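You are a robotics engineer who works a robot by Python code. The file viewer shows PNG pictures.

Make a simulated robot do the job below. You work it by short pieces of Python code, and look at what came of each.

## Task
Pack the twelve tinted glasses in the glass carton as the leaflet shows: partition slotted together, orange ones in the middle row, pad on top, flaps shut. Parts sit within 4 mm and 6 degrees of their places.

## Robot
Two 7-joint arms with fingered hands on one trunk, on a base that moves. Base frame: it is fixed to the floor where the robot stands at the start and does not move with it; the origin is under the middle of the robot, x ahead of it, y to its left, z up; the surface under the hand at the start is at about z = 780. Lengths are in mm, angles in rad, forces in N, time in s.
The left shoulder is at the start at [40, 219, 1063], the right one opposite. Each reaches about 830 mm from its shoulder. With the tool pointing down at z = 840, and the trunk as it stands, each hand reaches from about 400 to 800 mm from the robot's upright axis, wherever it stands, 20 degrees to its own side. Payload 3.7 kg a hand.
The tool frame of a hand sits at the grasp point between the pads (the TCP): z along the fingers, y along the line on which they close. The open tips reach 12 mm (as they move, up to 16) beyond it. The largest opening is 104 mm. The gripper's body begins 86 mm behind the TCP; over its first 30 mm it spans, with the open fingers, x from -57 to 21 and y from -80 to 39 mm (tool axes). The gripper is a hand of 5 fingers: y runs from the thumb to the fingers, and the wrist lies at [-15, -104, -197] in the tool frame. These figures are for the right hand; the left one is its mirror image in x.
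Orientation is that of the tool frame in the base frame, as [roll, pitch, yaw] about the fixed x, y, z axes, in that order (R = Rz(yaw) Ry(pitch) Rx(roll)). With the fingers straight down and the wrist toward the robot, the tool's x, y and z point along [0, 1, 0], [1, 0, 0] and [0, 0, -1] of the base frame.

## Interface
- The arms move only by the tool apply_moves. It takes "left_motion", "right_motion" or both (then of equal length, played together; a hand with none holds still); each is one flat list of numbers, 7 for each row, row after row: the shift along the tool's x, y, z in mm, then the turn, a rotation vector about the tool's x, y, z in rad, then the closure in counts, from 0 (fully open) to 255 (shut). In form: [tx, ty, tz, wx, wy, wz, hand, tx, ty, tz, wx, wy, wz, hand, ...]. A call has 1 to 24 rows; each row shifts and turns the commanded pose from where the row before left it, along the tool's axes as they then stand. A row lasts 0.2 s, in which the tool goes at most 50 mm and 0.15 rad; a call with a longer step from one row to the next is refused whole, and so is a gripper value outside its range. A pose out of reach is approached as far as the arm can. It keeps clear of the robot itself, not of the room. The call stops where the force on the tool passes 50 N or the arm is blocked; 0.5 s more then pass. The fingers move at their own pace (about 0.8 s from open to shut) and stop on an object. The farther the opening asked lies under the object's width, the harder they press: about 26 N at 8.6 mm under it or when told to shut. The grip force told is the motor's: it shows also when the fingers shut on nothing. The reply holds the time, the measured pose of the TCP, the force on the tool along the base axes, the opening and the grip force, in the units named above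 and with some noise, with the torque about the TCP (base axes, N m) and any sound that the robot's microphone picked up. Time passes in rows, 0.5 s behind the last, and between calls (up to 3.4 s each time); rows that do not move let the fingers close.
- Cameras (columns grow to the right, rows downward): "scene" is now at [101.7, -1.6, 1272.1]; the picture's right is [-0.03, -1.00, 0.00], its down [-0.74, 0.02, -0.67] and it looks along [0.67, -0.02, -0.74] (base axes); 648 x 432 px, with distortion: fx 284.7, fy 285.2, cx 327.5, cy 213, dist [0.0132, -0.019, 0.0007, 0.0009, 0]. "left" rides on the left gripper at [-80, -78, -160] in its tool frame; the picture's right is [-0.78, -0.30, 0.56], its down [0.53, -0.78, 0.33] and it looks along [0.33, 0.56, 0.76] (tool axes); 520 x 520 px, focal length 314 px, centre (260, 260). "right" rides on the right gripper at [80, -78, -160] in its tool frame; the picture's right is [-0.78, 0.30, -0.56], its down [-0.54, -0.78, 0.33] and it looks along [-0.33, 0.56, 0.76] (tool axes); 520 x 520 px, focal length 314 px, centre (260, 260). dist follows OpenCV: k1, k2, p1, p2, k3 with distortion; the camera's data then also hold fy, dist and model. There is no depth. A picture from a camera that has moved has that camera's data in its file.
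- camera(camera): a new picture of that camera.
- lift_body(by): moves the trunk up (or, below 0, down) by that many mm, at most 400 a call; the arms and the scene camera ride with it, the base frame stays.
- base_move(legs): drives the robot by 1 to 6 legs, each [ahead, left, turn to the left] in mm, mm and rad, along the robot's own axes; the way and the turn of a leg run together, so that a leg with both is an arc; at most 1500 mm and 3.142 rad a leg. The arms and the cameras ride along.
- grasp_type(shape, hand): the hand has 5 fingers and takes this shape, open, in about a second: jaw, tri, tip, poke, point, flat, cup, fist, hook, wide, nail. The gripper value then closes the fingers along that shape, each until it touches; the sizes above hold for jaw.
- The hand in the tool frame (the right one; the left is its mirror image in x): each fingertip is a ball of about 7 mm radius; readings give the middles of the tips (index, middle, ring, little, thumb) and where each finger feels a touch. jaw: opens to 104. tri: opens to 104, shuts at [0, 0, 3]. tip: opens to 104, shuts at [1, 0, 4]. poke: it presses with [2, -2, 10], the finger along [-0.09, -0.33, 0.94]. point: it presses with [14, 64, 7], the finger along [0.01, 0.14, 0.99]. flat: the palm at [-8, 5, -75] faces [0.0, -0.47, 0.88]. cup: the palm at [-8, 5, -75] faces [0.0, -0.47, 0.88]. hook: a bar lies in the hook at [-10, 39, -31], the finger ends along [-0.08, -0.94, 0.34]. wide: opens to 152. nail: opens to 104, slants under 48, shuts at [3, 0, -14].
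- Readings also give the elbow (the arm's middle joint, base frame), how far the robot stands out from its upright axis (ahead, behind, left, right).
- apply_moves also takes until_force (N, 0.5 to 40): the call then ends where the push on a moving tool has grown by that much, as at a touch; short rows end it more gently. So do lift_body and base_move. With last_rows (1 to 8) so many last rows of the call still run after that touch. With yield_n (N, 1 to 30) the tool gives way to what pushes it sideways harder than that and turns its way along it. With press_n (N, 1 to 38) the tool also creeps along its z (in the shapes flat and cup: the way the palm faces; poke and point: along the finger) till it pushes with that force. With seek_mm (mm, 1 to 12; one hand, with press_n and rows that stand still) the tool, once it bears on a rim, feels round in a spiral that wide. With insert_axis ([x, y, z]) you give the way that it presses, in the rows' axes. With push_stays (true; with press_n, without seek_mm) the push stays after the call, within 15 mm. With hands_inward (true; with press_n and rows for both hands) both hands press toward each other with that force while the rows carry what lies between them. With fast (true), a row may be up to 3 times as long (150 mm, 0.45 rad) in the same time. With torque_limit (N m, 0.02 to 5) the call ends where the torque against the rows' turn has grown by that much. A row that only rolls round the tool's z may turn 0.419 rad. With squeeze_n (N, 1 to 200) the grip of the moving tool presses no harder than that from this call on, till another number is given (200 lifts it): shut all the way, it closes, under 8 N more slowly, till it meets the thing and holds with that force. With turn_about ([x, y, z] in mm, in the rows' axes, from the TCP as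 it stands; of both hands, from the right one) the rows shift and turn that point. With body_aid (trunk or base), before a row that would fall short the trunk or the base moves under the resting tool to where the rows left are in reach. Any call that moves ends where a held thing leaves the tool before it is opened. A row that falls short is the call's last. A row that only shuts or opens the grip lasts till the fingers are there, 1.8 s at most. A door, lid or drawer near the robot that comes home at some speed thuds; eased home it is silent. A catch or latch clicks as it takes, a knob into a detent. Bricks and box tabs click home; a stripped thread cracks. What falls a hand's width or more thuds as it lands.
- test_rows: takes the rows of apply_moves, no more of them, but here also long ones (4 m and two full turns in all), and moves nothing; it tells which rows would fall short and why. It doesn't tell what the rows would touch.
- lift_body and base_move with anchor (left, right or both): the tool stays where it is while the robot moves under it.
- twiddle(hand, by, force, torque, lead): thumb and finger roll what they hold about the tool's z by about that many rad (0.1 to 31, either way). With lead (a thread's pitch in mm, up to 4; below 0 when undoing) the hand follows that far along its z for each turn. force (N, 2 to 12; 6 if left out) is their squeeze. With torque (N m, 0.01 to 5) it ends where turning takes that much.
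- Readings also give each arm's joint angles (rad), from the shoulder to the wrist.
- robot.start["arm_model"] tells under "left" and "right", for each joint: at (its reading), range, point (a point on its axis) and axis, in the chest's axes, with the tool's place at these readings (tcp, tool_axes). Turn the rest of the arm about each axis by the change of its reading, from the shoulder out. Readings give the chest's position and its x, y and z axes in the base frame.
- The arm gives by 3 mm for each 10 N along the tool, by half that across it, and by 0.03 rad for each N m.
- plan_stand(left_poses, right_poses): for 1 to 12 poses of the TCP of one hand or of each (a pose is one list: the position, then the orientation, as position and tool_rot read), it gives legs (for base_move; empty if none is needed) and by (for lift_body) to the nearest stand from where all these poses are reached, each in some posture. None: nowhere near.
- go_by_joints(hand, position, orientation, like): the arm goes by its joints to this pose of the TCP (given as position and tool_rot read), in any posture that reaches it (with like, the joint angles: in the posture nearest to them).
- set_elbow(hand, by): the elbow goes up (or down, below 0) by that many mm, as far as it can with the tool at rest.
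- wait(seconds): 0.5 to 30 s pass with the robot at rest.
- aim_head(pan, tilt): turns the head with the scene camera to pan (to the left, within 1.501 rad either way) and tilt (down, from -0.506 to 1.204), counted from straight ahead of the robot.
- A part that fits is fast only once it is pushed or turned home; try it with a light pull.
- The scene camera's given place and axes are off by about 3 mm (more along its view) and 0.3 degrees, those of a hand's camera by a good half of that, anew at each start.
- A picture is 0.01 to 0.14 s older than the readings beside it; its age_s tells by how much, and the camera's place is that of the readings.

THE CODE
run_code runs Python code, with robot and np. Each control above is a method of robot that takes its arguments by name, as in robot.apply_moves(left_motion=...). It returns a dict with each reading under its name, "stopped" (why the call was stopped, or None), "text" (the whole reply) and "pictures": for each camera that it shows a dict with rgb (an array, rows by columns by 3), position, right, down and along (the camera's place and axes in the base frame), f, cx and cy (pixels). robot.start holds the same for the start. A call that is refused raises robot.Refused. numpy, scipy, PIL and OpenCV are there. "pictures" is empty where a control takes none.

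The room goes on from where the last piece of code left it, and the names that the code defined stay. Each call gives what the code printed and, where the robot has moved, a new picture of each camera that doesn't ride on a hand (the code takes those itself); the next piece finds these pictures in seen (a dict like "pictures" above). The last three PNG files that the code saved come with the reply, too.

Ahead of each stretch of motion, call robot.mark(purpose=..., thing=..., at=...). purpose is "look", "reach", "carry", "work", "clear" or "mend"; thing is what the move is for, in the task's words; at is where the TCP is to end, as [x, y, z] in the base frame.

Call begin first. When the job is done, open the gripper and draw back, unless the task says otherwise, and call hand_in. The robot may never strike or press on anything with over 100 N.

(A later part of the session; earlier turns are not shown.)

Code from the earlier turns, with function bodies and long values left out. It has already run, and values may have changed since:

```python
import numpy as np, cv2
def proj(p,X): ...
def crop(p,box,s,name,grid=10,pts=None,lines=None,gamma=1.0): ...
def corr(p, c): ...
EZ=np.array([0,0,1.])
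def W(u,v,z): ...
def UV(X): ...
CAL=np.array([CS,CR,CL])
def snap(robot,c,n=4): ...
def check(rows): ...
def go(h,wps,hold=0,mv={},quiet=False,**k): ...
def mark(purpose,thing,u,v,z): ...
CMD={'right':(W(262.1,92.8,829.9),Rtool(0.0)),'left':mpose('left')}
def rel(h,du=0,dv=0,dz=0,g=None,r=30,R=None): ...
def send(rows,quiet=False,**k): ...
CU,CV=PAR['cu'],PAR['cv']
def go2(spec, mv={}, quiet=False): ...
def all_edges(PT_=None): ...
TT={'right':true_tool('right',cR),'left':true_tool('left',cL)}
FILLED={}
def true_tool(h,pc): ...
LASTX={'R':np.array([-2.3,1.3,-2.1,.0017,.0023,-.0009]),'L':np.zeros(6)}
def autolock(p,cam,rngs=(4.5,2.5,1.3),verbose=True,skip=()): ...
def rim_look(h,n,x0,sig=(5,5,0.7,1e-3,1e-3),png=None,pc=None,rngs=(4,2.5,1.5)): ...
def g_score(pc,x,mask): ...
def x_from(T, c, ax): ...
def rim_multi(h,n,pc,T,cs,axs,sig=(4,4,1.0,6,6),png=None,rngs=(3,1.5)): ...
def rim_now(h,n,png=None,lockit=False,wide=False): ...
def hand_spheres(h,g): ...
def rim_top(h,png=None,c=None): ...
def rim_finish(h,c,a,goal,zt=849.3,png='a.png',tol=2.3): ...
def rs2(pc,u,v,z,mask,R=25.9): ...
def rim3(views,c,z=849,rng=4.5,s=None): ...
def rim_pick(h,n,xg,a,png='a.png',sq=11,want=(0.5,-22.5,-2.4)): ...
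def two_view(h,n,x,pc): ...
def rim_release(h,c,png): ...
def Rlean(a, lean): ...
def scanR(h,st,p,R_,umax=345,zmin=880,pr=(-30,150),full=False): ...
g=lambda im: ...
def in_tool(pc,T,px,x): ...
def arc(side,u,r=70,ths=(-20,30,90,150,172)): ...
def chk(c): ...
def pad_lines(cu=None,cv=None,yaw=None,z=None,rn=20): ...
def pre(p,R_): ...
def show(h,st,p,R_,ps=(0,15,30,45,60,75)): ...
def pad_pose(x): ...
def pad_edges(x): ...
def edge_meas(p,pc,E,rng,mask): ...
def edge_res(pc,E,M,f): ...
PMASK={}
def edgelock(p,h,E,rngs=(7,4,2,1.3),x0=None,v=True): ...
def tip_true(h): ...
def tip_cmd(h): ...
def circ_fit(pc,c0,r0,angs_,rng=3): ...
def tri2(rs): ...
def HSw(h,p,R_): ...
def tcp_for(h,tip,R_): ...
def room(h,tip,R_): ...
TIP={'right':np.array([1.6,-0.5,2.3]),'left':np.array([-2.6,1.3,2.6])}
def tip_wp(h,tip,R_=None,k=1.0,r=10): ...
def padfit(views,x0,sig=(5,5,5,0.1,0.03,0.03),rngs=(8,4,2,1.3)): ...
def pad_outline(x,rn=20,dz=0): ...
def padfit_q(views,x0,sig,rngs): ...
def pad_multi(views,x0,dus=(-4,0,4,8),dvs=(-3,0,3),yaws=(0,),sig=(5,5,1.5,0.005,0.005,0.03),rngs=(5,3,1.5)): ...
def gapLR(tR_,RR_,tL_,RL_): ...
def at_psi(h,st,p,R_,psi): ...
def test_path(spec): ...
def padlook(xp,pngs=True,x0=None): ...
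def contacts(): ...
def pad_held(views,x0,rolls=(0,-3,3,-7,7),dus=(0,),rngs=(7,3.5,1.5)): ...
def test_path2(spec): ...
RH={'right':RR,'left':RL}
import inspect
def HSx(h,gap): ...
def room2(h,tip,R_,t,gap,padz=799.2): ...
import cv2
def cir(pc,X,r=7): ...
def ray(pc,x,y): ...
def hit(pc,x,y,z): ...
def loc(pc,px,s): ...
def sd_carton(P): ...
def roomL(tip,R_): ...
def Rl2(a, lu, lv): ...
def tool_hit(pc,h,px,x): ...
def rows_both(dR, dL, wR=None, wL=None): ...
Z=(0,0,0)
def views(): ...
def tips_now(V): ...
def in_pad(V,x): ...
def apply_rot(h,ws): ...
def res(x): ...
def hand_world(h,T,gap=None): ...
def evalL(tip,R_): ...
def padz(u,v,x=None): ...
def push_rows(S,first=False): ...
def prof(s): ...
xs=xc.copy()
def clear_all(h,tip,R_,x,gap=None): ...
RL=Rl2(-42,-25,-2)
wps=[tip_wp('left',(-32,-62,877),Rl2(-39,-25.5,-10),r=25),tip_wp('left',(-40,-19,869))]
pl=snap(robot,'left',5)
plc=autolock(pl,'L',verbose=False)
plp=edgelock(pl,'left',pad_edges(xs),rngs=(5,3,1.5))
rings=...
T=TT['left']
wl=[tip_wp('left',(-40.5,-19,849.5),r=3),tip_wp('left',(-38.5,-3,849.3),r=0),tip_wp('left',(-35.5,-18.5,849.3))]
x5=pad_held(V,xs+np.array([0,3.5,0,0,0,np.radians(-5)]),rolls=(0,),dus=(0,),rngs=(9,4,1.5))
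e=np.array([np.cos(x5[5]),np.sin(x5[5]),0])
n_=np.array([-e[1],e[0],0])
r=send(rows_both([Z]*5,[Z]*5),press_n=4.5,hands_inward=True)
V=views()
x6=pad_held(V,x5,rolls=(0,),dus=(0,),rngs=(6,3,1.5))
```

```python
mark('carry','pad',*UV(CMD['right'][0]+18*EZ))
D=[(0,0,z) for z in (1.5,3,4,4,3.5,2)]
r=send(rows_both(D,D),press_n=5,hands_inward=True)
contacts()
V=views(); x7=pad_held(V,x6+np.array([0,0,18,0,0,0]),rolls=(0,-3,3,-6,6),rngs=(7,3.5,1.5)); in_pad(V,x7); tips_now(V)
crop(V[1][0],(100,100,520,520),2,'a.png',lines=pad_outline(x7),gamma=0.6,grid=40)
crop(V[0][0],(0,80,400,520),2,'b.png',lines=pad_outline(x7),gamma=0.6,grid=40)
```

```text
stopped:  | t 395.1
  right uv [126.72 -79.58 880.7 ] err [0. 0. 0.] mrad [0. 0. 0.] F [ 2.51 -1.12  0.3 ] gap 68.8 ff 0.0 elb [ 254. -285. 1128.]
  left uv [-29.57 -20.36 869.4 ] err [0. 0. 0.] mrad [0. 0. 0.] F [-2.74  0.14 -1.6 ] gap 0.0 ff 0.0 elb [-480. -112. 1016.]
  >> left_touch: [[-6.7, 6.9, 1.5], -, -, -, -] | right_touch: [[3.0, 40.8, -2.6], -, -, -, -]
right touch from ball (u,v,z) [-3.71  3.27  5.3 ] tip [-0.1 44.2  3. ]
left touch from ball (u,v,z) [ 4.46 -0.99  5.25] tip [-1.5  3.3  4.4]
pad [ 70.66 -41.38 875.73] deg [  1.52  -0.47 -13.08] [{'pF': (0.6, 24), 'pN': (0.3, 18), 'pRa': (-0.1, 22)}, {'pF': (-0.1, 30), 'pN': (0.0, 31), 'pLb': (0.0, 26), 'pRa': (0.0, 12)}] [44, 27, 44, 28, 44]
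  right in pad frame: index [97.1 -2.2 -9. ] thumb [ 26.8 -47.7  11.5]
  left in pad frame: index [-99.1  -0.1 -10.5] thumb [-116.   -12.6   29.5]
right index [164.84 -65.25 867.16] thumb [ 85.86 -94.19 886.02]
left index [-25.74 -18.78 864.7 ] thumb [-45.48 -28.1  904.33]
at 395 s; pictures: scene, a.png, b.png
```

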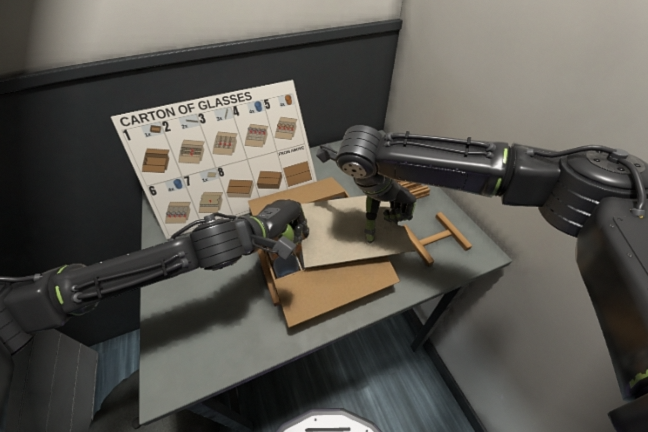

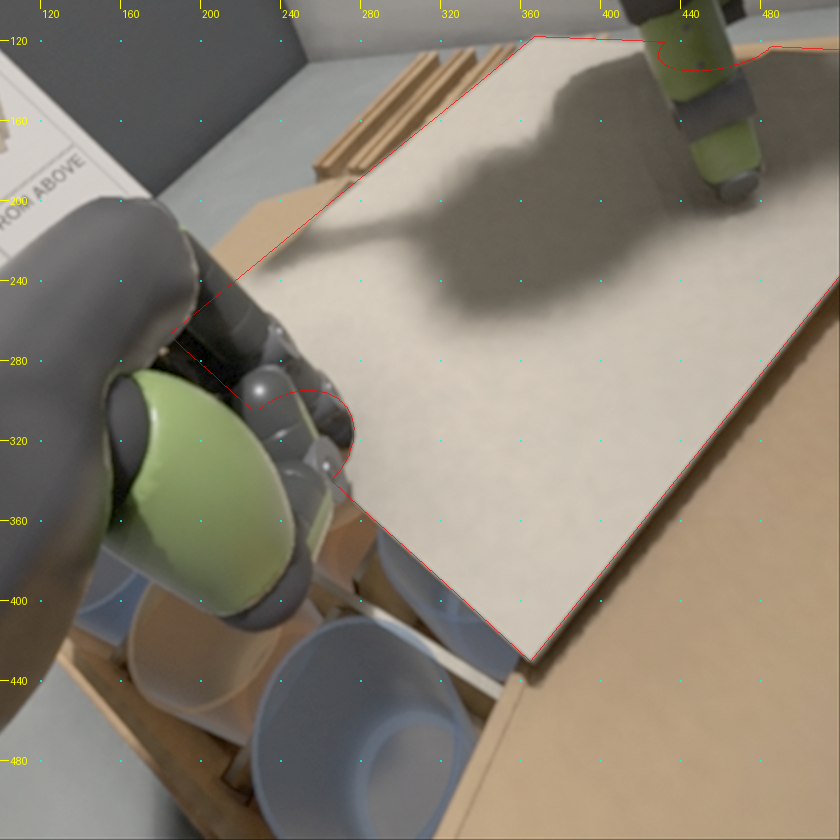

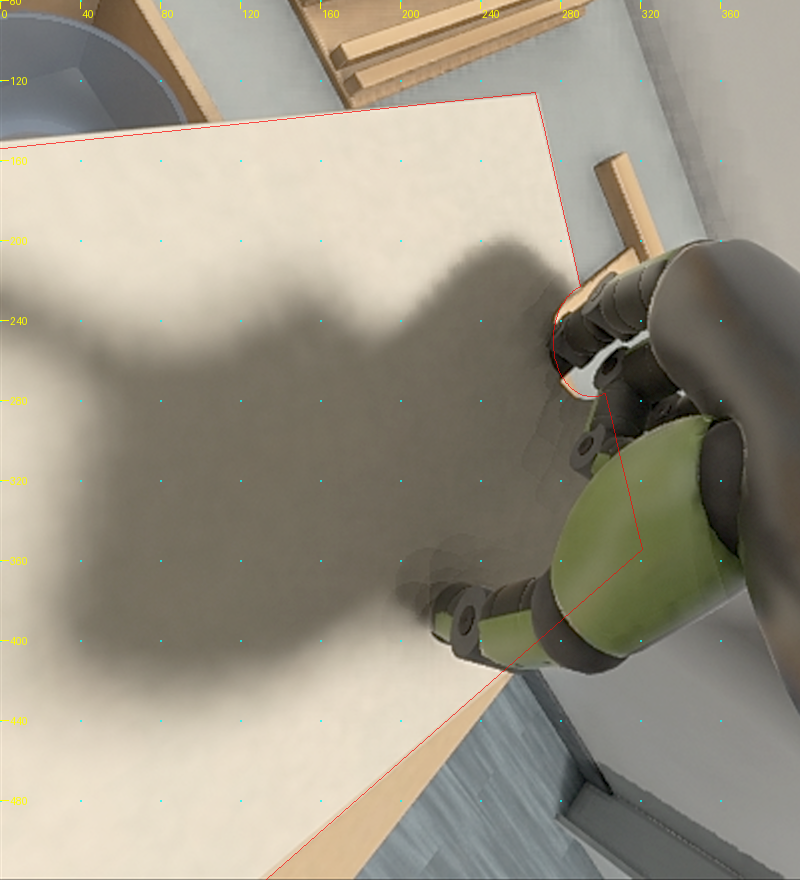

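```python
c0=np.array([70.0,-41.4]); y0=np.radians(-13.3); c1=np.array([CU,CV]); y1=0.0
n=18; tt=np.linspace(0,1,n+1); ss=tt-np.sin(2*np.pi*tt)/(2*np.pi)*0.6
def tipxy(s,sgn):
    c=c0+s*(c1-c0); y=y0+s*(y1-y0); return np.r_[c+sgn*96.5*np.array([np.cos(y),np.sin(y)]),0]
dR=np.diff([tipxy(s,1) for s in ss],axis=0); dL=np.diff([tipxy(s,-1) for s in ss],axis=0)
rows=rows_both(dR,dL); check(rows)
mark('carry','pad',*(UV(CMD['right'][0])+dR.sum(0)))
r=send(rows,press_n=6.5,hands_inward=True)
contacts()
ps=autolock(snap(robot,'scene',2),'S',verbose=False)
V=views(); x8=pad_held(V,np.array([CU,CV,876,0.03,0,0]),rolls=(0,-3,3,6),dus=(0,-3,3),rngs=(7,3.5,1.5)); in_pad(V,x8); tips_now(V)
seat=[[W(CU+a*116.8,CV+b*87.5,854.3) for a,b in ((-1,-1),(1,-1),(1,1),(-1,1),(-1,-1))]]
crop(V[1][0],(0,0,520,520),2,'a.png',lines=pad_outline(x8)+seat,gamma=0.6,grid=40)
crop(V[0][0],(0,0,520,520),2,'b.png',lines=pad_outline(x8)+seat,gamma=0.6,grid=40)
```

```text
stopped:  | t 400.2
  right uv [ 52.74 -19.76 879.7 ] err [0. 0. 0.] mrad [0. 0. 0.] F [3.85 0.62 1.3 ] gap 71.0 ff 0.1 elb [ 168. -238. 1122.]
  left uv [-105.29   -5.06  870.3 ] err [0. 0. 0.] mrad [0. 0. 0.] F [-5.17  0.73  0.4 ] gap 0.0 ff 0.0 elb [-549. -138. 1049.]
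  >> left_touch: [[-7.9, -0.3, -2.6], -, -, -, -] | right_touch: [[1.8, 39.8, -3.4], -, -, -, -]
right touch from ball (u,v,z) [-2.34  3.12  6.67] tip [-0.3 42.3  3.6]
left touch from ball (u,v,z) [6.34 2.5  5.59] tip [-3.7 -7.7 -0.3]
lock S [ 0.2  0.4 -0.9] [-0.4  0.4  0.1] 8
pad [ -7.24  -7.77 877.54] deg [-1.65 -0.48  1.82] [{'pF': (-0.2, 27), 'pN': (0.1, 16), 'pRa': (0.4, 22)}, {'pF': (0.1, 23), 'pN': (-0.7, 50), 'pLb': (0.1, 32), 'pRa': (-0.2, 8), 'pRb': (-0.2, 12)}] [46, 47, 47, 47, 47, 47, 34, 34, 25, 23, 20, 22]
  right in pad frame: index [ 97.8  -2.5 -12.1] thumb [ 19.9 -28.6   6.7]
  left in pad frame: index [-101.5   -2.4   -9.5] thumb [-113.6   -2.8   28.7]
right index [ 90.74  -7.49 866.33] thumb [ 13.48 -35.48 885.17]
left index [-108.5   -13.71  867.32] thumb [-120.98  -13.34  905.44]
at 400 s; pictures: scene, a.png, b.png
```

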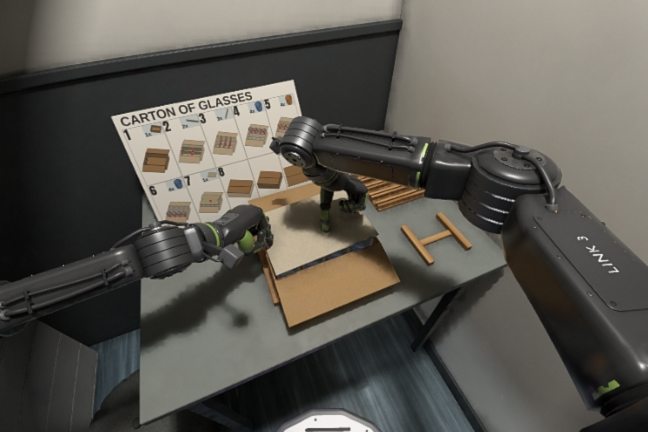

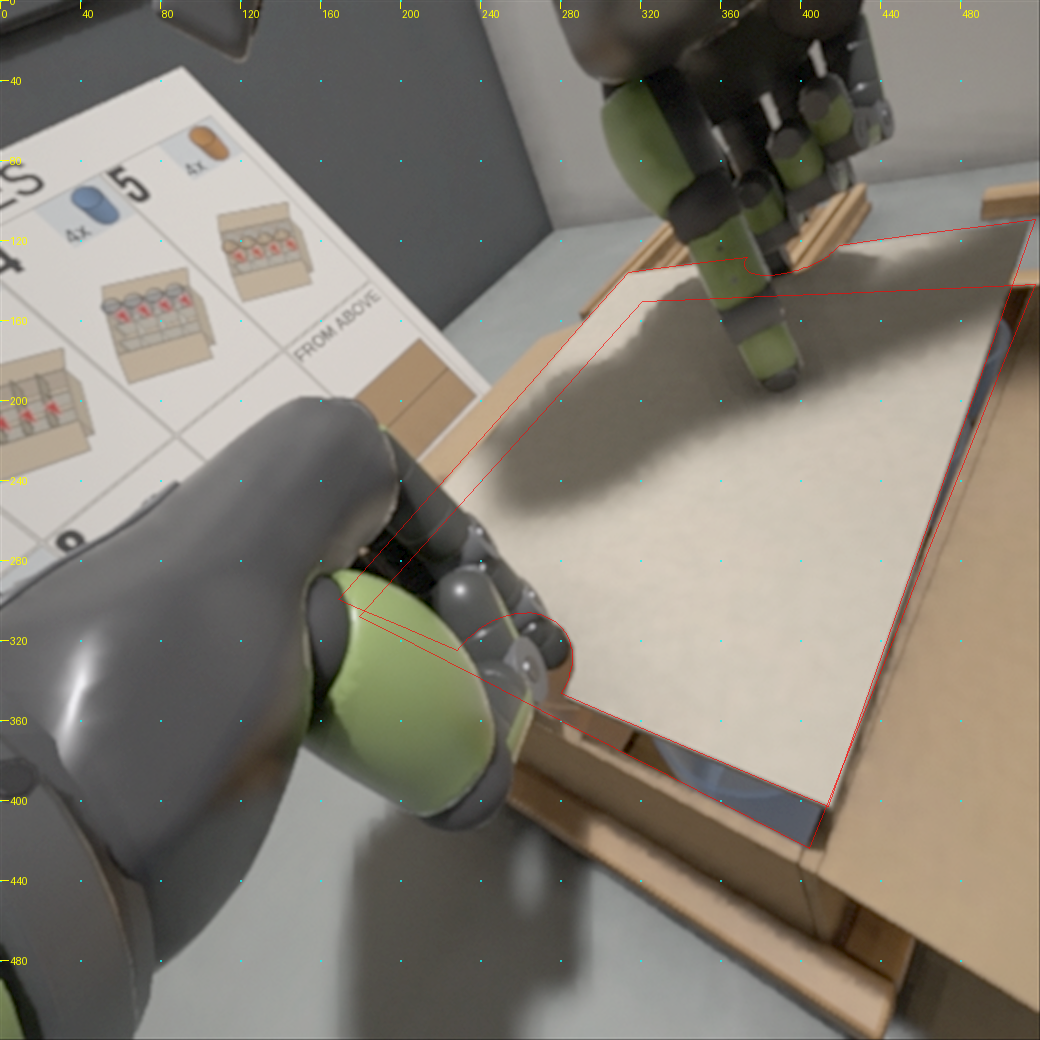

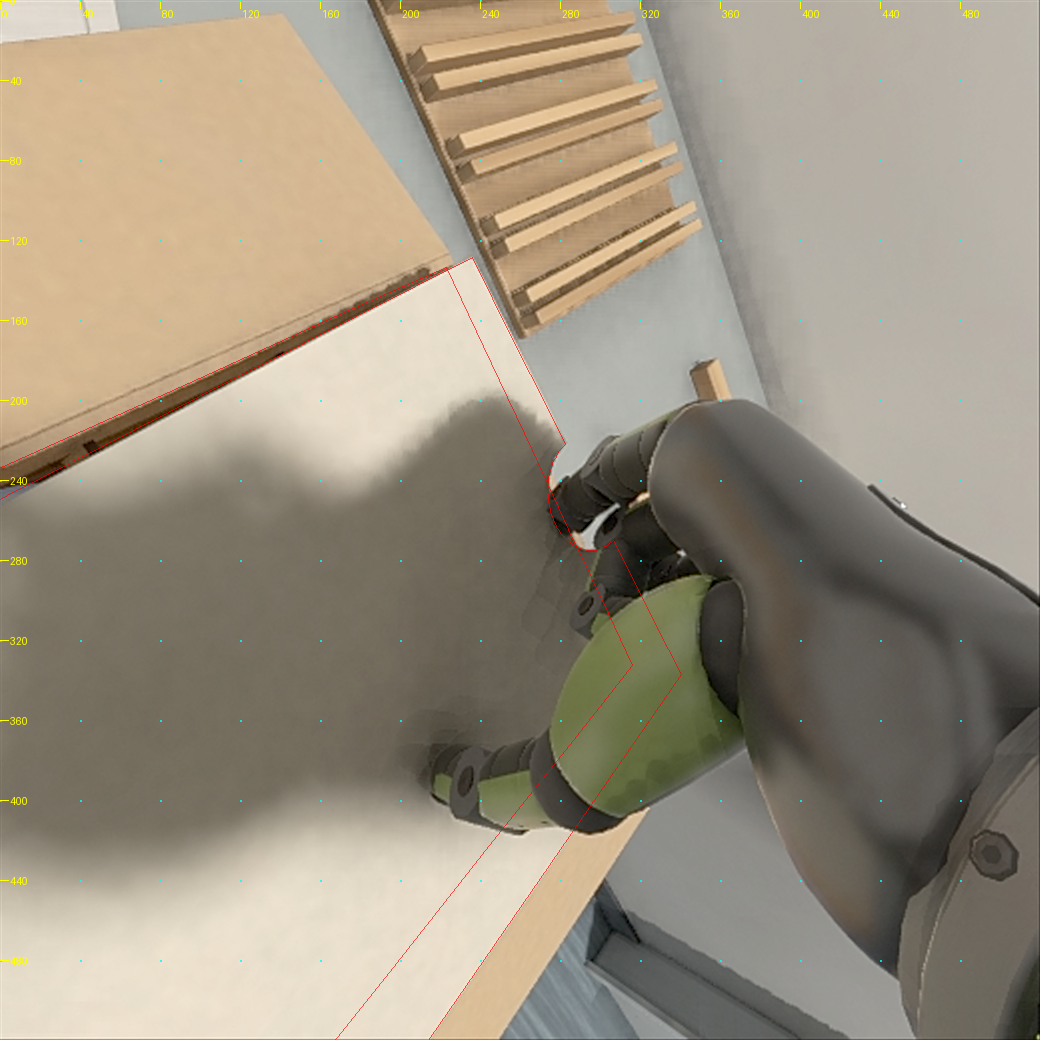

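```python
E=all_edges() if len(inspect.signature(all_edges).parameters)==0 else None
if E: 
    for k,v in E.items(): print(k,[UV(a).round(1).tolist() for a in v[:2]])
```

```text
at 400 s; pictures: none, as the robot has not moved
```

```python
EA=all_edges()
def pad_mask(pc,x,h,grow=2):
    m=np.zeros(pc['rgb'].shape[:2],np.uint8); q=proj(pc,np.array(pad_outline(x)[0])); cv2.fillPoly(m,[q.round().astype(np.int32)],1)
    m=cv2.dilate(m,np.ones((2*grow+1,2*grow+1),np.uint8)); return m|PMASK[h]
def lock_c(p,h,x,keys,rngs=(4,2.5,1.3)):
    keep_=PMASK[h]; PMASK[h]=pad_mask(corr(p,CAL['SRL'.index(h[0].upper())]+LASTX[h[0].upper()]),x,h)
    try: return edgelock(p,h,{k:EA[k] for k in keys},rngs=rngs)
    finally: PMASK[h]=keep_
def measure(x0,n=3,pngs=True):
    pr=lock_c(snap(robot,'right',n),'right',x0,'rimF rimN rimR ff ffR nfR'.split())
    pl=lock_c(snap(robot,'left',n),'left',x0,'rimN rimL rimR nfL ff nfR'.split())
    V=[(pr,'right'),(pl,'left')]
    for v in ([V[0]],[V[1]]): pad_held(v,x0,rolls=(0,),rngs=(5,2.5,1.5))
    x=pad_held(V,x0,rolls=(0,),rngs=(5,2.5,1.5)); in_pad(V,x); tips_now(V)
    print('offset u,v',(x[:2]-(CU,CV)).round(1))
    if pngs:
        L=[[EA[k][0],EA[k][1]] for k in 'rimF rimN rimL rimR ff ffR ffL nf nfR nfL'.split()]
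        crop(pl,(150,90,520,520),2.5,'a.png',lines=pad_outline(x)+L,gamma=0.6,grid=40); crop(pr,(0,0,400,520),2,'b.png',lines=pad_outline(x)+L,gamma=0.6,grid=40)
    return x,V
_crop=crop
def crop2(p,box,s,name,**k): return _crop(p,box,int(round(s)),name,**k)
crop=crop2
x9,V=measure(x8)
```

```text
lock R [ 0.3  2.6 -2.6] [ 0.2 -1.8  3.2] {'rimF': (-0.0, 25), 'ff': (-0.0, 20), 'ffR': (0.0, 32)} [26, 25]
lock L [ 0.3  0.2 -2.7] [-1.9 -2.2 -1.6] {'rimN': (-0.0, 24), 'rimL': (0.3, 18), 'nfL': (0.4, 26), 'ff': (-0.0, 21)} [26, 26]
pad [ -9.91  -8.33 880.07] deg [-1.41 -0.93  2.13] [{'pF': (0.0, 35), 'pN': (-0.0, 16), 'pRa': (-0.0, 22)}] [28]
pad [ -7.45  -8.8  879.58] deg [-1.47 -0.75  2.34] [{'pF': (0.0, 23), 'pN': (-0.0, 50), 'pLb': (0.0, 32), 'pRa': (-0.1, 9), 'pRb': (0.0, 12)}] [43]
pad [ -7.64  -8.65 879.58] deg [-1.51 -0.73  2.48] [{'pF': (0.4, 36), 'pN': (0.0, 16), 'pRa': (-1.2, 21)}, {'pF': (-0.0, 23), 'pN': (0.3, 49), 'pLb': (-0.0, 32), 'pRa': (0.2, 9), 'pRb': (0.0, 12)}] [51]
  right in pad frame: index [ 95.3  -2.9 -11.6] thumb [ 17.  -27.9   7.5]
  left in pad frame: index [-101.8   -2.5   -7.7] thumb [-113.7   -2.7   30.6]
right index [ 87.82  -7.69 869.21] thumb [ 10.49 -35.53 887.99]
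left index [-109.08  -15.78  870.74] thumb [-121.47  -15.5   908.88]
offset u,v [-3.4 -4.3]
at 400 s; pictures: a.png, b.png
```

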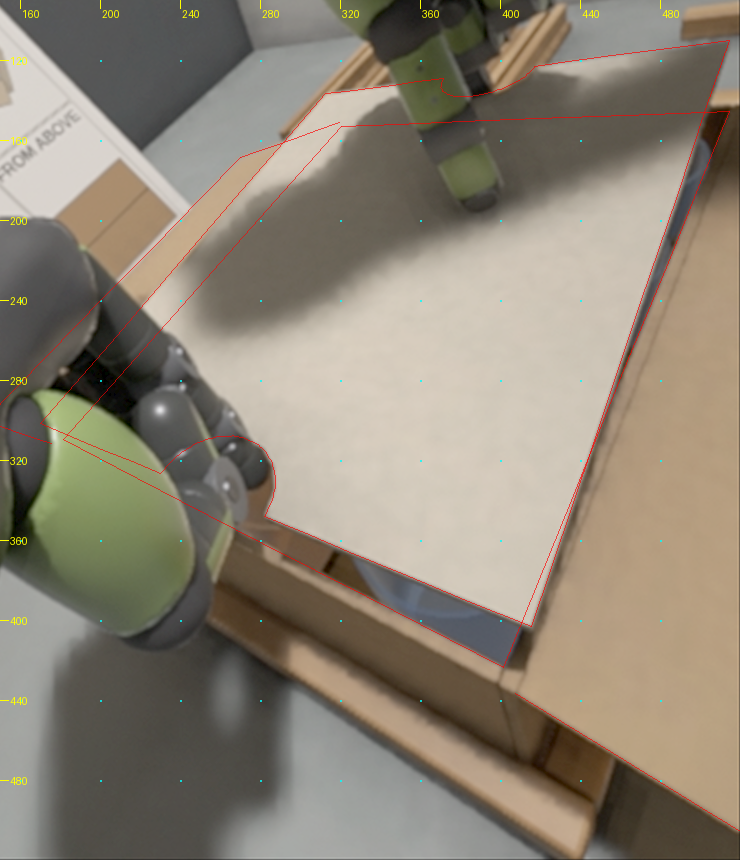

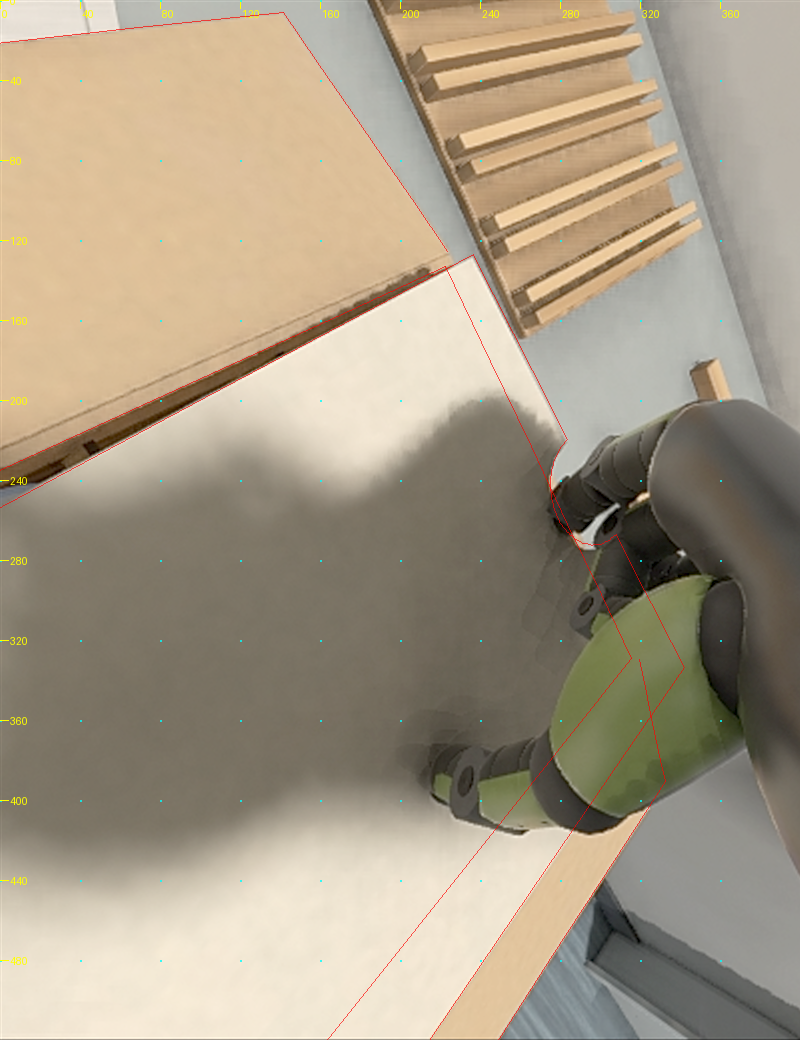

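```python
def move_pad(du,dv,dz,dyaw,n,press=5.5,dzR=0,zlead=False,**k):
    tt=np.linspace(0,1,n+1); ss=tt-np.sin(2*np.pi*tt)/(2*np.pi)*0.6; ds=np.diff(ss)
    dh=np.diff(np.clip(ss*1.35,0,1)) if not zlead else ds
    y=np.radians(dyaw)*98
    dR=[(du*a,(dv+y)*a,(dz+dzR)*b) for a,b in zip(dh,ds)]; dL=[(du*a,(dv-y)*a,(dz-dzR)*b) for a,b in zip(dh,ds)]
    mark('carry','pad',*(UV(CMD['right'][0])+np.sum(dR,0)))
    r=send(rows_both(dR,dL),press_n=press,hands_inward=True,**k); return r
r=move_pad(3.7,4.3,-16.5,-2.3,8,dzR=-0.7)
contacts()
x10,V=measure(np.array([CU,CV,862.5,np.radians(-1.5),0,0]))
```

```text
stopped:  | t 402.6
  right uv [ 55.12 -19.3  863.7 ] err [0. 0. 0.] mrad [0. 0. 0.] F [ 5.91  0.64 -0.3 ] gap 70.2 ff 0.0 elb [ 167. -240. 1116.]
  left uv [-100.24    5.25  853.  ] err [0. 0. 0.] mrad [0. 0. 0.] F [-5.75  0.04  0.1 ] gap 0.0 ff 0.0 elb [-541. -134. 1039.]
  >> left_touch: [[-7.4, -1.2, -3.2], -, -, -, -] | right_touch: [[1.6, 38.7, -4.2], -, -, -, -]
right touch from ball (u,v,z) [-1.84  2.74  8.21] tip [ 0.4 41.2  4.2]
left touch from ball (u,v,z) [6.61 3.58 5.09] tip [-3.9 -9.4 -1.5]
lock R [0.1 1.5 0.7] [ 0.8 -0.6  1.8] {'rimF': (0.0, 35), 'ffR': (-0.0, 32)} [18, 18]
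lock L [ 0.2 -0.7 -2.1] [-2.2 -1.9 -1.4] {'rimN': (0.1, 46), 'rimL': (0.2, 24), 'nfL': (0.4, 18), 'ff': (-0.0, 23)} [28, 28]
pad [ -5.29  -3.91 861.5 ] deg [-0.55 -0.7   0.17] [{'pF': (-0.0, 35), 'pN': (0.0, 17), 'pRa': (-0.0, 22)}] [29]
pad [ -4.82  -4.19 862.62] deg [-0.61 -0.45  0.34] [{'pF': (0.0, 30), 'pN': (-0.0, 49), 'pLb': (0.0, 32), 'pRa': (0.0, 9), 'pRb': (0.0, 10)}] [44]
pad [ -4.3   -3.96 861.75] deg [-0.43 -0.73  0.31] [{'pF': (-0.2, 35), 'pN': (-0.1, 16), 'pRa': (-1.5, 21)}, {'pF': (0.2, 29), 'pN': (0.0, 49), 'pLb': (-0.0, 32), 'pRa': (-0.1, 9), 'pRb': (0.2, 10)}] [57]
  right in pad frame: index [ 96.3  -3.3 -13.5] thumb [ 20.4 -30.9   6.5]
  left in pad frame: index [-102.8   -3.6   -6. ] thumb [-113.3   -2.2   31.7]
right index [ 92.14  -6.8  849.45] thumb [ 16.14 -34.69 868.71]
left index [-106.97   -8.18  854.5 ] thumb [-117.97   -6.56  892.02]
offset u,v [-0.   0.4]
at 403 s; pictures: scene, a.png, b.png
```

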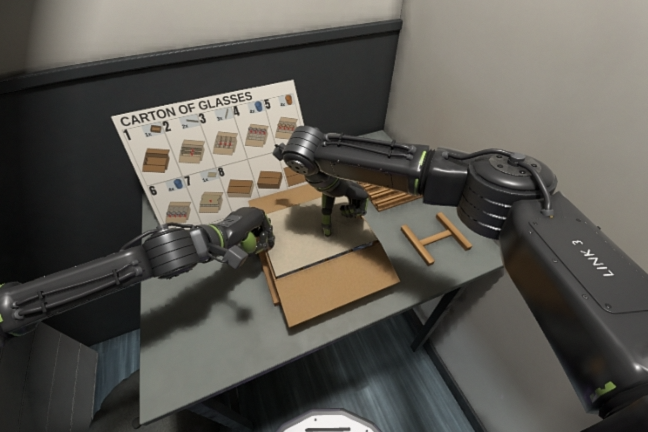

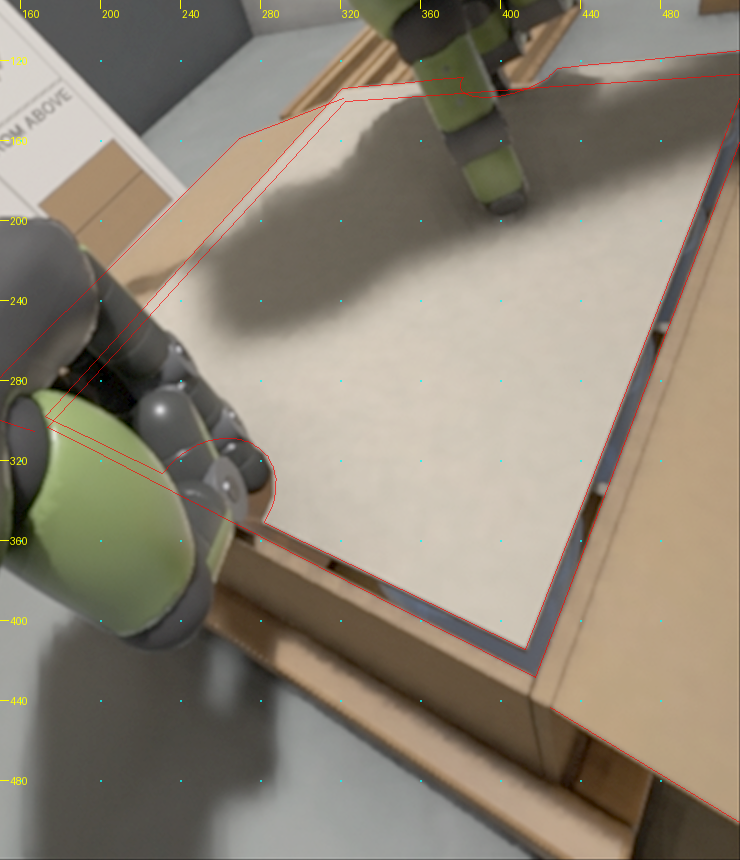

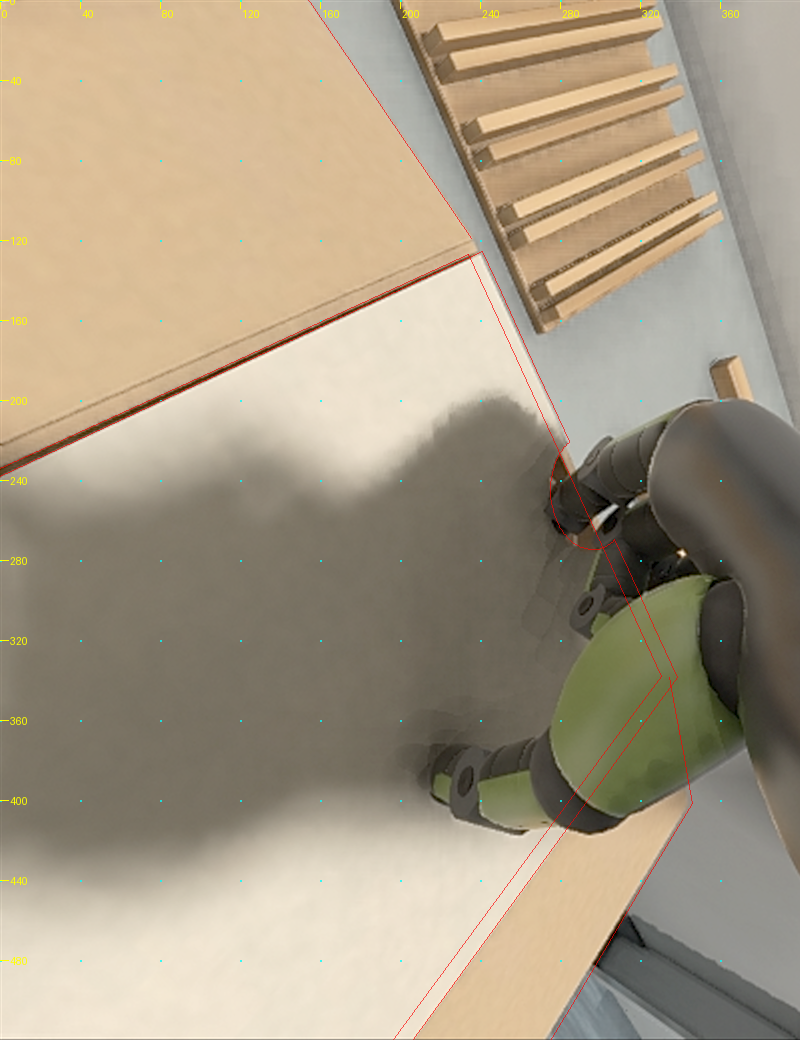

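```python
r=move_pad(0.5,-0.3,-10.2,-0.2,5,press=4.5,dzR=-0.7)
contacts(); print(r.get('right_touch'),r.get('left_touch'))
x11,V=measure(np.array([CU,CV,851.8,0,0,0]))
```

```text
stopped:  | t 403.9
  right uv [ 57.07 -20.18 853.5 ] err [0. 0. 0.] mrad [0. 0. 0.] F [5.82 0.25 0.  ] gap 67.3 ff 0.0 elb [ 167. -240. 1108.]
  left uv [-100.94    4.08  845.  ] err [0. 0. 0.] mrad [0. 0. 0.] F [-5.21 -0.29  1.  ] gap 0.0 ff 0.1 elb [-543. -137. 1036.]
  >> left_touch: [[-7.7, 1.2, -3.1], -, -, -, -] | right_touch: [[2.0, 39.6, -4.7], -, -, -, [3.4, -45.4, 10.3]]
right touch from ball (u,v,z) [-1.12  3.56  8.39] tip [ 0.4 41.2  4.2]
left touch from ball (u,v,z) [5.81 3.38 6.47] tip [-4.2 -6.8  0.2]
[[2.0, 39.6, -4.7], None, None, None, [3.4, -45.4, 10.3]] [[-7.7, 1.2, -3.1], None, None, None, None]
lock R [1.3 1.3 0.5] [ 2.1 -0.5  0.2] {'rimF': (0.0, 34), 'rimN': (-0.0, 13), 'ffR': (-0.0, 31)} [25, 25]
lock L [ 0.8 -1.  -2.1] [-1.3 -1.9  1. ] {'rimN': (-0.1, 11), 'rimR': (-0.1, 34), 'nfL': (-0.0, 17), 'ff': (-0.1, 23)} [23, 23]
pad [ -4.25  -3.32 852.7 ] deg [ 0.26 -0.34 -0.43] [{'pF': (0.0, 35), 'pN': (0.0, 17), 'pRa': (-0.0, 23)}] [30]
pad [ -3.59  -3.47 853.28] deg [ 0.25  0.14 -0.28] [{'pF': (0.0, 37), 'pN': (-0.0, 49), 'pLb': (-0.0, 32), 'pRa': (0.0, 9), 'pRb': (0.0, 19)}] [49]
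pad [ -3.43  -3.37 852.93] deg [ 0.31  0.06 -0.28] [{'pF': (-0.2, 35), 'pN': (-0.2, 16), 'pRa': (-0.2, 23)}, {'pF': (0.2, 37), 'pN': (0.0, 49), 'pLb': (0.0, 32), 'pRa': (0.0, 9), 'pRb': (0.2, 19)}] [70]
  right in pad frame: index [ 96.4  -3.4 -13.3] thumb [ 20.5 -31.6   6.2]
  left in pad frame: index [-100.8   -3.    -7.9] thumb [-114.4   -3.1   30.3]
right index [ 92.89  -7.18 839.51] thumb [ 16.96 -35.14 858.92]
left index [-104.26   -5.79  845.12] thumb [-117.77   -6.05  883.29]
offset u,v [0.9 1. ]
at 404 s; pictures: scene, a.png, b.png
```

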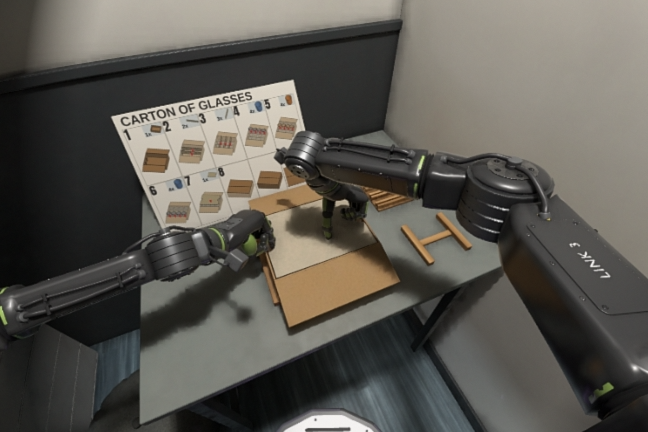

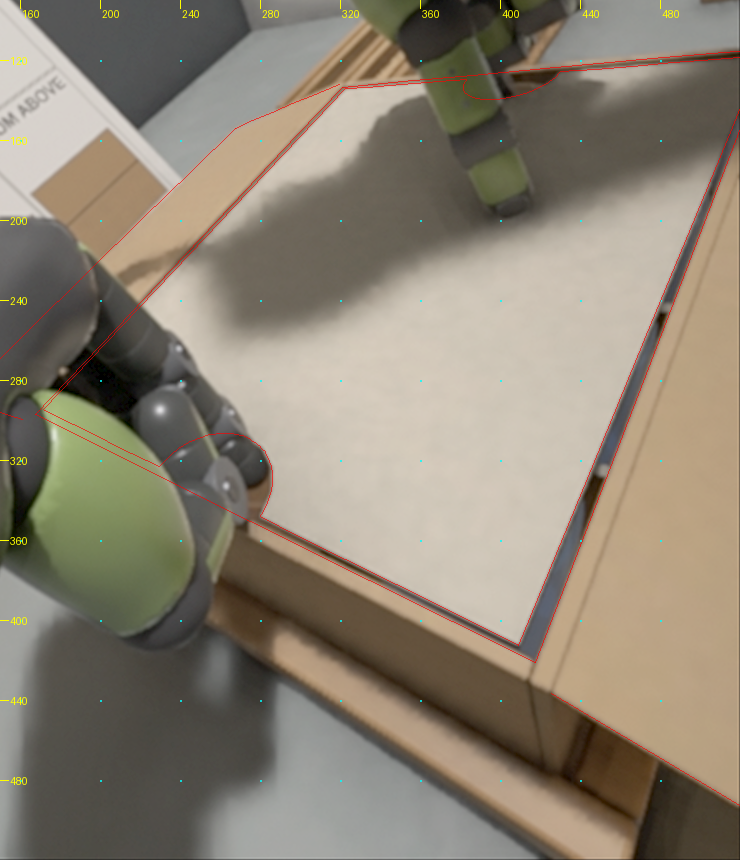

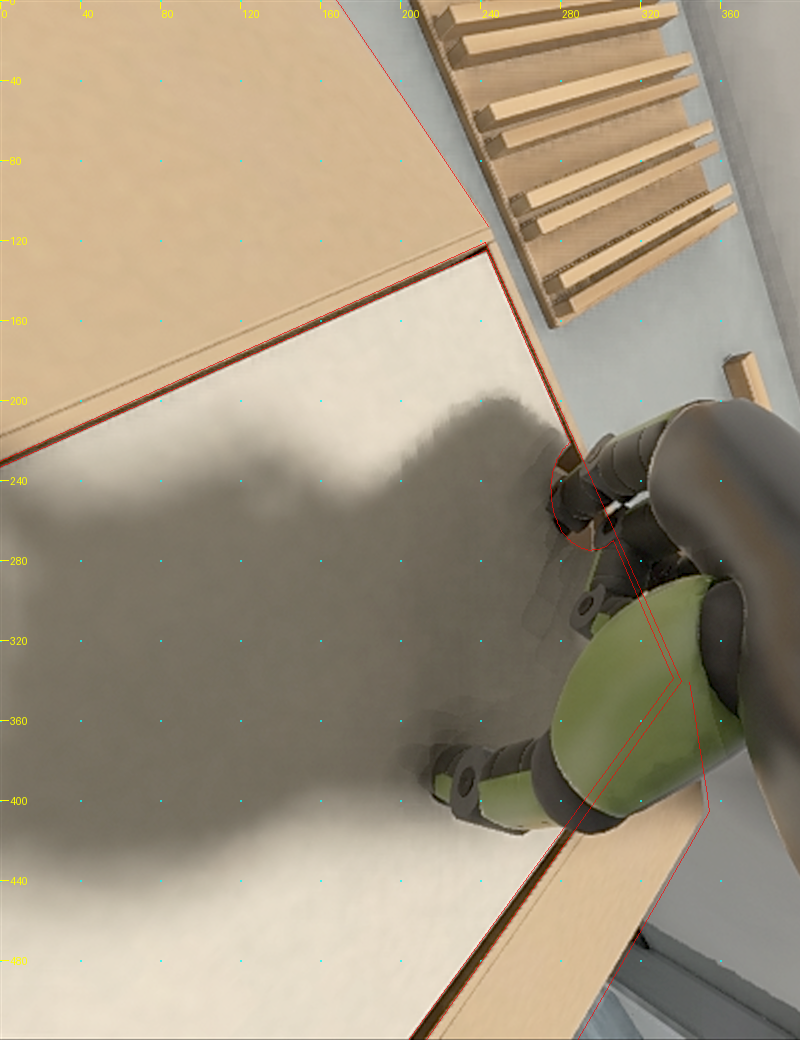

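```python
mark('clear','pad',*(UV(CMD['right'][0])+np.array([2.4,0.5,1])))
r=send(rows_both([(0.8,0.15,0.3)]*3,[(-1.9,-1.2,0)]*3))
contacts(); print(r.get('right_touch'),r.get('left_touch'))
x12,V=measure(x11,n=2,pngs=False)
```

```text
stopped:  | t 405.0
  right uv [ 56.98 -19.23 852.  ] err [-2.48  0.5  -2.4 ] mrad [-0.39  0.89  4.76] F [ 1.45  0.06 -0.7 ] gap 68.5 ff 0.0 elb [ 166. -241. 1107.]
  left uv [-105.71    0.9   845.1 ] err [0.94 0.41 0.11] mrad [-2.81 -1.42  0.71] F [-0.94 -0.49 -0.3 ] gap 0.0 ff 0.1 elb [-544. -141. 1035.]
  >> left_touch: [[-6.5, 1.8, -3.2], -, -, -, -] | right_touch: [[1.4, 36.1, -5.6], -, -, -, -]
right touch from ball (u,v,z) [-2.19  2.64  8.39] tip [ 0.2 39.   2.9]
left touch from ball (u,v,z) [5.38 2.16 6.01] tip [-2.6 -4.9 -0.1]
[[1.4, 36.1, -5.6], None, None, None, None] [[-6.5, 1.8, -3.2], None, None, None, None]
lock R [0.6 1.1 0.8] [ 1.9 -0.7  0.6] {'rimF': (-0.0, 26), 'rimN': (-0.0, 16), 'ffR': (-0.0, 30)} [24, 24]
lock L [ 1.1  0.5 -1.8] [-2.9 -2.3  1. ] {'rimN': (0.1, 36), 'rimR': (-0.0, 33), 'nfL': (-0.1, 19), 'ff': (-0.2, 24)} [32, 32]
pad [ -6.56  -4.81 852.59] deg [ 0.27 -0.32 -0.31] [{'pF': (0.0, 34), 'pN': (0.0, 17), 'pRa': (0.0, 23)}] [29]
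pad [ -5.52  -4.84 853.36] deg [0.26 0.17 0.03] [{'pF': (0.0, 37), 'pN': (0.1, 52), 'pLb': (0.0, 31), 'pRa': (-0.0, 10), 'pRb': (0.0, 20)}] [47]
pad [ -5.45  -4.79 853.08] deg [0.32 0.12 0.05] [{'pF': (-0.7, 34), 'pN': (-0.3, 16), 'pRa': (-0.5, 23)}, {'pF': (0.1, 37), 'pN': (-0.1, 52), 'pLb': (-0.1, 31), 'pRa': (0.2, 10), 'pRb': (0.2, 20)}] [55]
  right in pad frame: index [ 97.3  -3.6 -12. ] thumb [ 23.2 -31.1   5.8]
  left in pad frame: index [-102.8   -2.1   -8.3] thumb [-116.4   -4.5   29.5]
right index [ 91.84  -8.22 840.88] thumb [ 17.84 -35.95 858.68]
left index [-108.28   -6.97  845.03] thumb [-121.79   -9.58  882.79]
offset u,v [-1.2 -0.4]
at 405 s; pictures: scene
```

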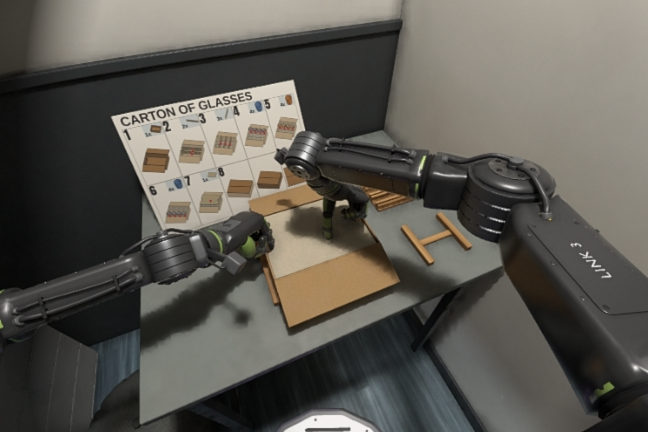

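```python
dR=[(1.5,0.3,0.6),(1.5,0.3,1.0),(1.7,0.8,3),(1.9,1,4),(1.9,1.2,5.5),(1.5,1,8),(0.5,0,8),(0,0,4)]
dL=[(-0.5,0,0),(-0.7,0,0),(-0.9,0.3,2),(-0.7,0.5,3.5),(-0.5,0.5,5.5),(0,0,8),(0,0,8),(0,0,4)]
mark('clear','pad',*(UV(CMD['right'][0])+np.sum(dR,0)))
r=send(rows_both(dR,dL),until_force=4)
contacts(); print(r.get('right_touch'),r.get('left_touch'))
x13,V=measure(np.array([CU,CV,852,0,0,0]),n=4)
```

```text
stopped:  | t 407.9
  right uv [ 69.03 -15.34 887.5 ] err [-0.86 -0.34 -1.01] mrad [-0.39  0.89  6.76] F [ 0.17  0.27 -0.2 ] gap 70.2 ff 0.1 elb [ 176. -242. 1125.]
  left uv [-107.5     2.87  876.2 ] err [2.43 1.14 0.2 ] mrad [-2.81 -1.42  0.71] F [-0.1   0.02  0.4 ] gap 0.0 ff 0.0 elb [-549. -137. 1050.]
right no touch [ 0.2 40.8  4.2]
left no touch [-3.2  0.5  3.3]
None None
lock R [ 0.5  3.2 -0.7] [ 6.  -3.3  2.4] {'rimF': (-0.1, 32), 'rimN': (-0.1, 17), 'rimR': (0.0, 25), 'ff': (-0.1, 16), 'ffR': (0.1, 33)} [44, 44]
lock L [0.8 0.1 1.9] [-0.2 -1.8  3.5] {'rimN': (-0.0, 44), 'rimL': (-0.1, 20), 'rimR': (-0.1, 22), 'nfL': (-0.1, 17), 'ff': (-0.1, 22)} [40, 41]
pad [ -6.5   -4.12 852.59] deg [ 0.53 -0.19 -0.1 ] [{'pF': (-0.0, 31), 'pN': (0.0, 20), 'pRa': (-0.0, 21), 'pRb': (-0.0, 6)}] [34]
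pad [ -6.08  -5.11 854.15] deg [0.71 1.6  0.43] [{'pF': (0.3, 34), 'pN': (0.0, 48), 'pLb': (0.0, 29), 'pRa': (-0.1, 13), 'pRb': (-0.0, 18)}] [42]
pad [ -5.15  -4.78 852.98] deg [1.31 1.   0.4 ] [{'pF': (0.3, 31), 'pN': (0.2, 20), 'pRa': (0.0, 20), 'pRb': (0.1, 7)}, {'pF': (0.1, 34), 'pN': (0.1, 48), 'pLb': (-0.0, 29), 'pRa': (-1.2, 13), 'pRb': (-0.0, 18)}] [62]
  right in pad frame: index [108.9   0.6  24. ] thumb [ 32.9 -26.6  42.5]
  left in pad frame: index [-99.2   8.5  17.3] thumb [-118.6    3.3   56.1]
right index [104.11  -3.91 875.07] thumb [ 28.63 -32.08 894.25]
left index [-104.12    2.64  872.15] thumb [-122.72   -3.62  911.17]
offset u,v [-0.9 -0.4]
at 408 s; pictures: scene, a.png, b.png
```

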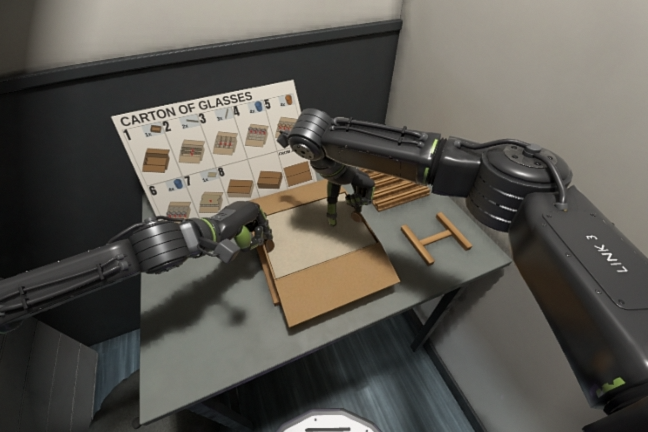

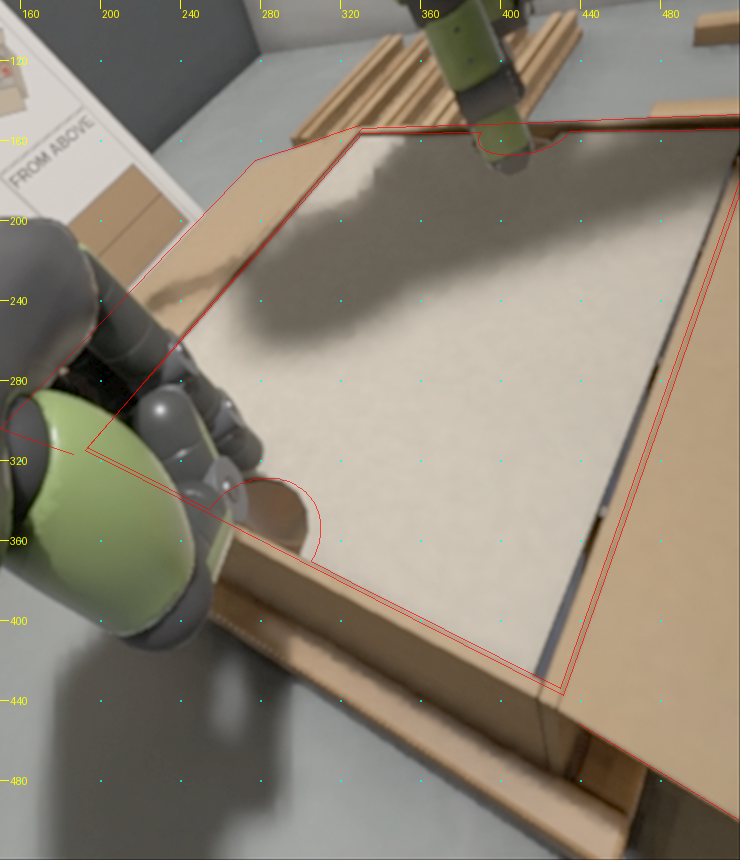

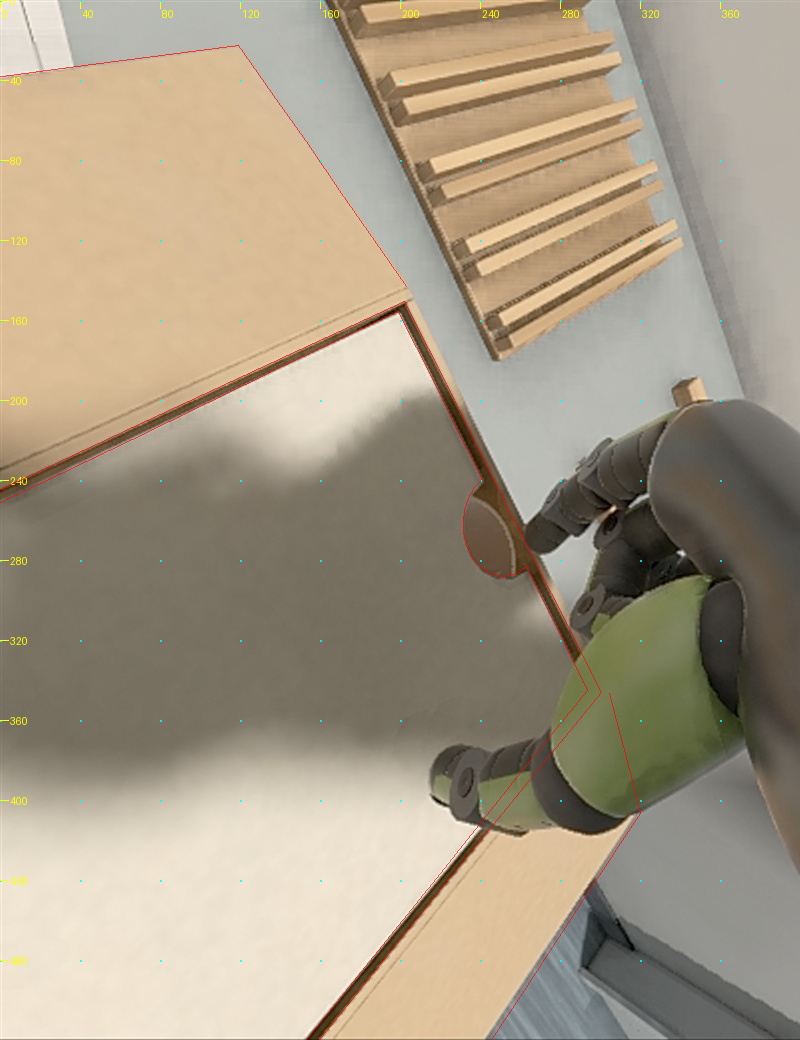

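```python
pl=snap(robot,'left',6); pr=snap(robot,'right',6)
LASTX['L']=np.array([1.1,0.5,-1.8,-0.0029,-0.0023,0.001])
plc=lock_c(pl,'left',np.array([CU-1,CV,852,0,0,0]),'rimN rimL rimR nfL ff'.split(),rngs=(2.5,1.3))
xl=pad_held([(plc,'left')],np.array([CU-1,CV,852,0,0,0]),rolls=(0,),rngs=(2.5,1.3))
crop(plc,(240,300,460,480),5,'a.png',lines=[],gamma=0.6,grid=40)
crop(plc,(0,0,260,330),4,'b.png',lines=[],gamma=0.8,grid=400)
ps=snap(robot,'scene',6)
crop(ps,(170,150,420,335),5,'c.png',lines=[],gamma=0.9,grid=400)
```

```text
lock L [0.6 0.  1.3] [-3.1 -3.2 -0.3] {'rimN': (0.0, 43), 'rimL': (0.3, 8), 'rimR': (0.0, 21), 'nfL': (0.4, 17), 'ff': (-0.1, 22)} [31, 29]
pad [ -6.91  -5.02 854.41] deg [0.57 1.6  0.68] [{'pF': (0.3, 34), 'pN': (0.0, 48), 'pLb': (-0.0, 29), 'pRa': (-0.2, 13), 'pRb': (0.0, 18)}] [42]
at 408 s; pictures: a.png, b.png, c.png
```

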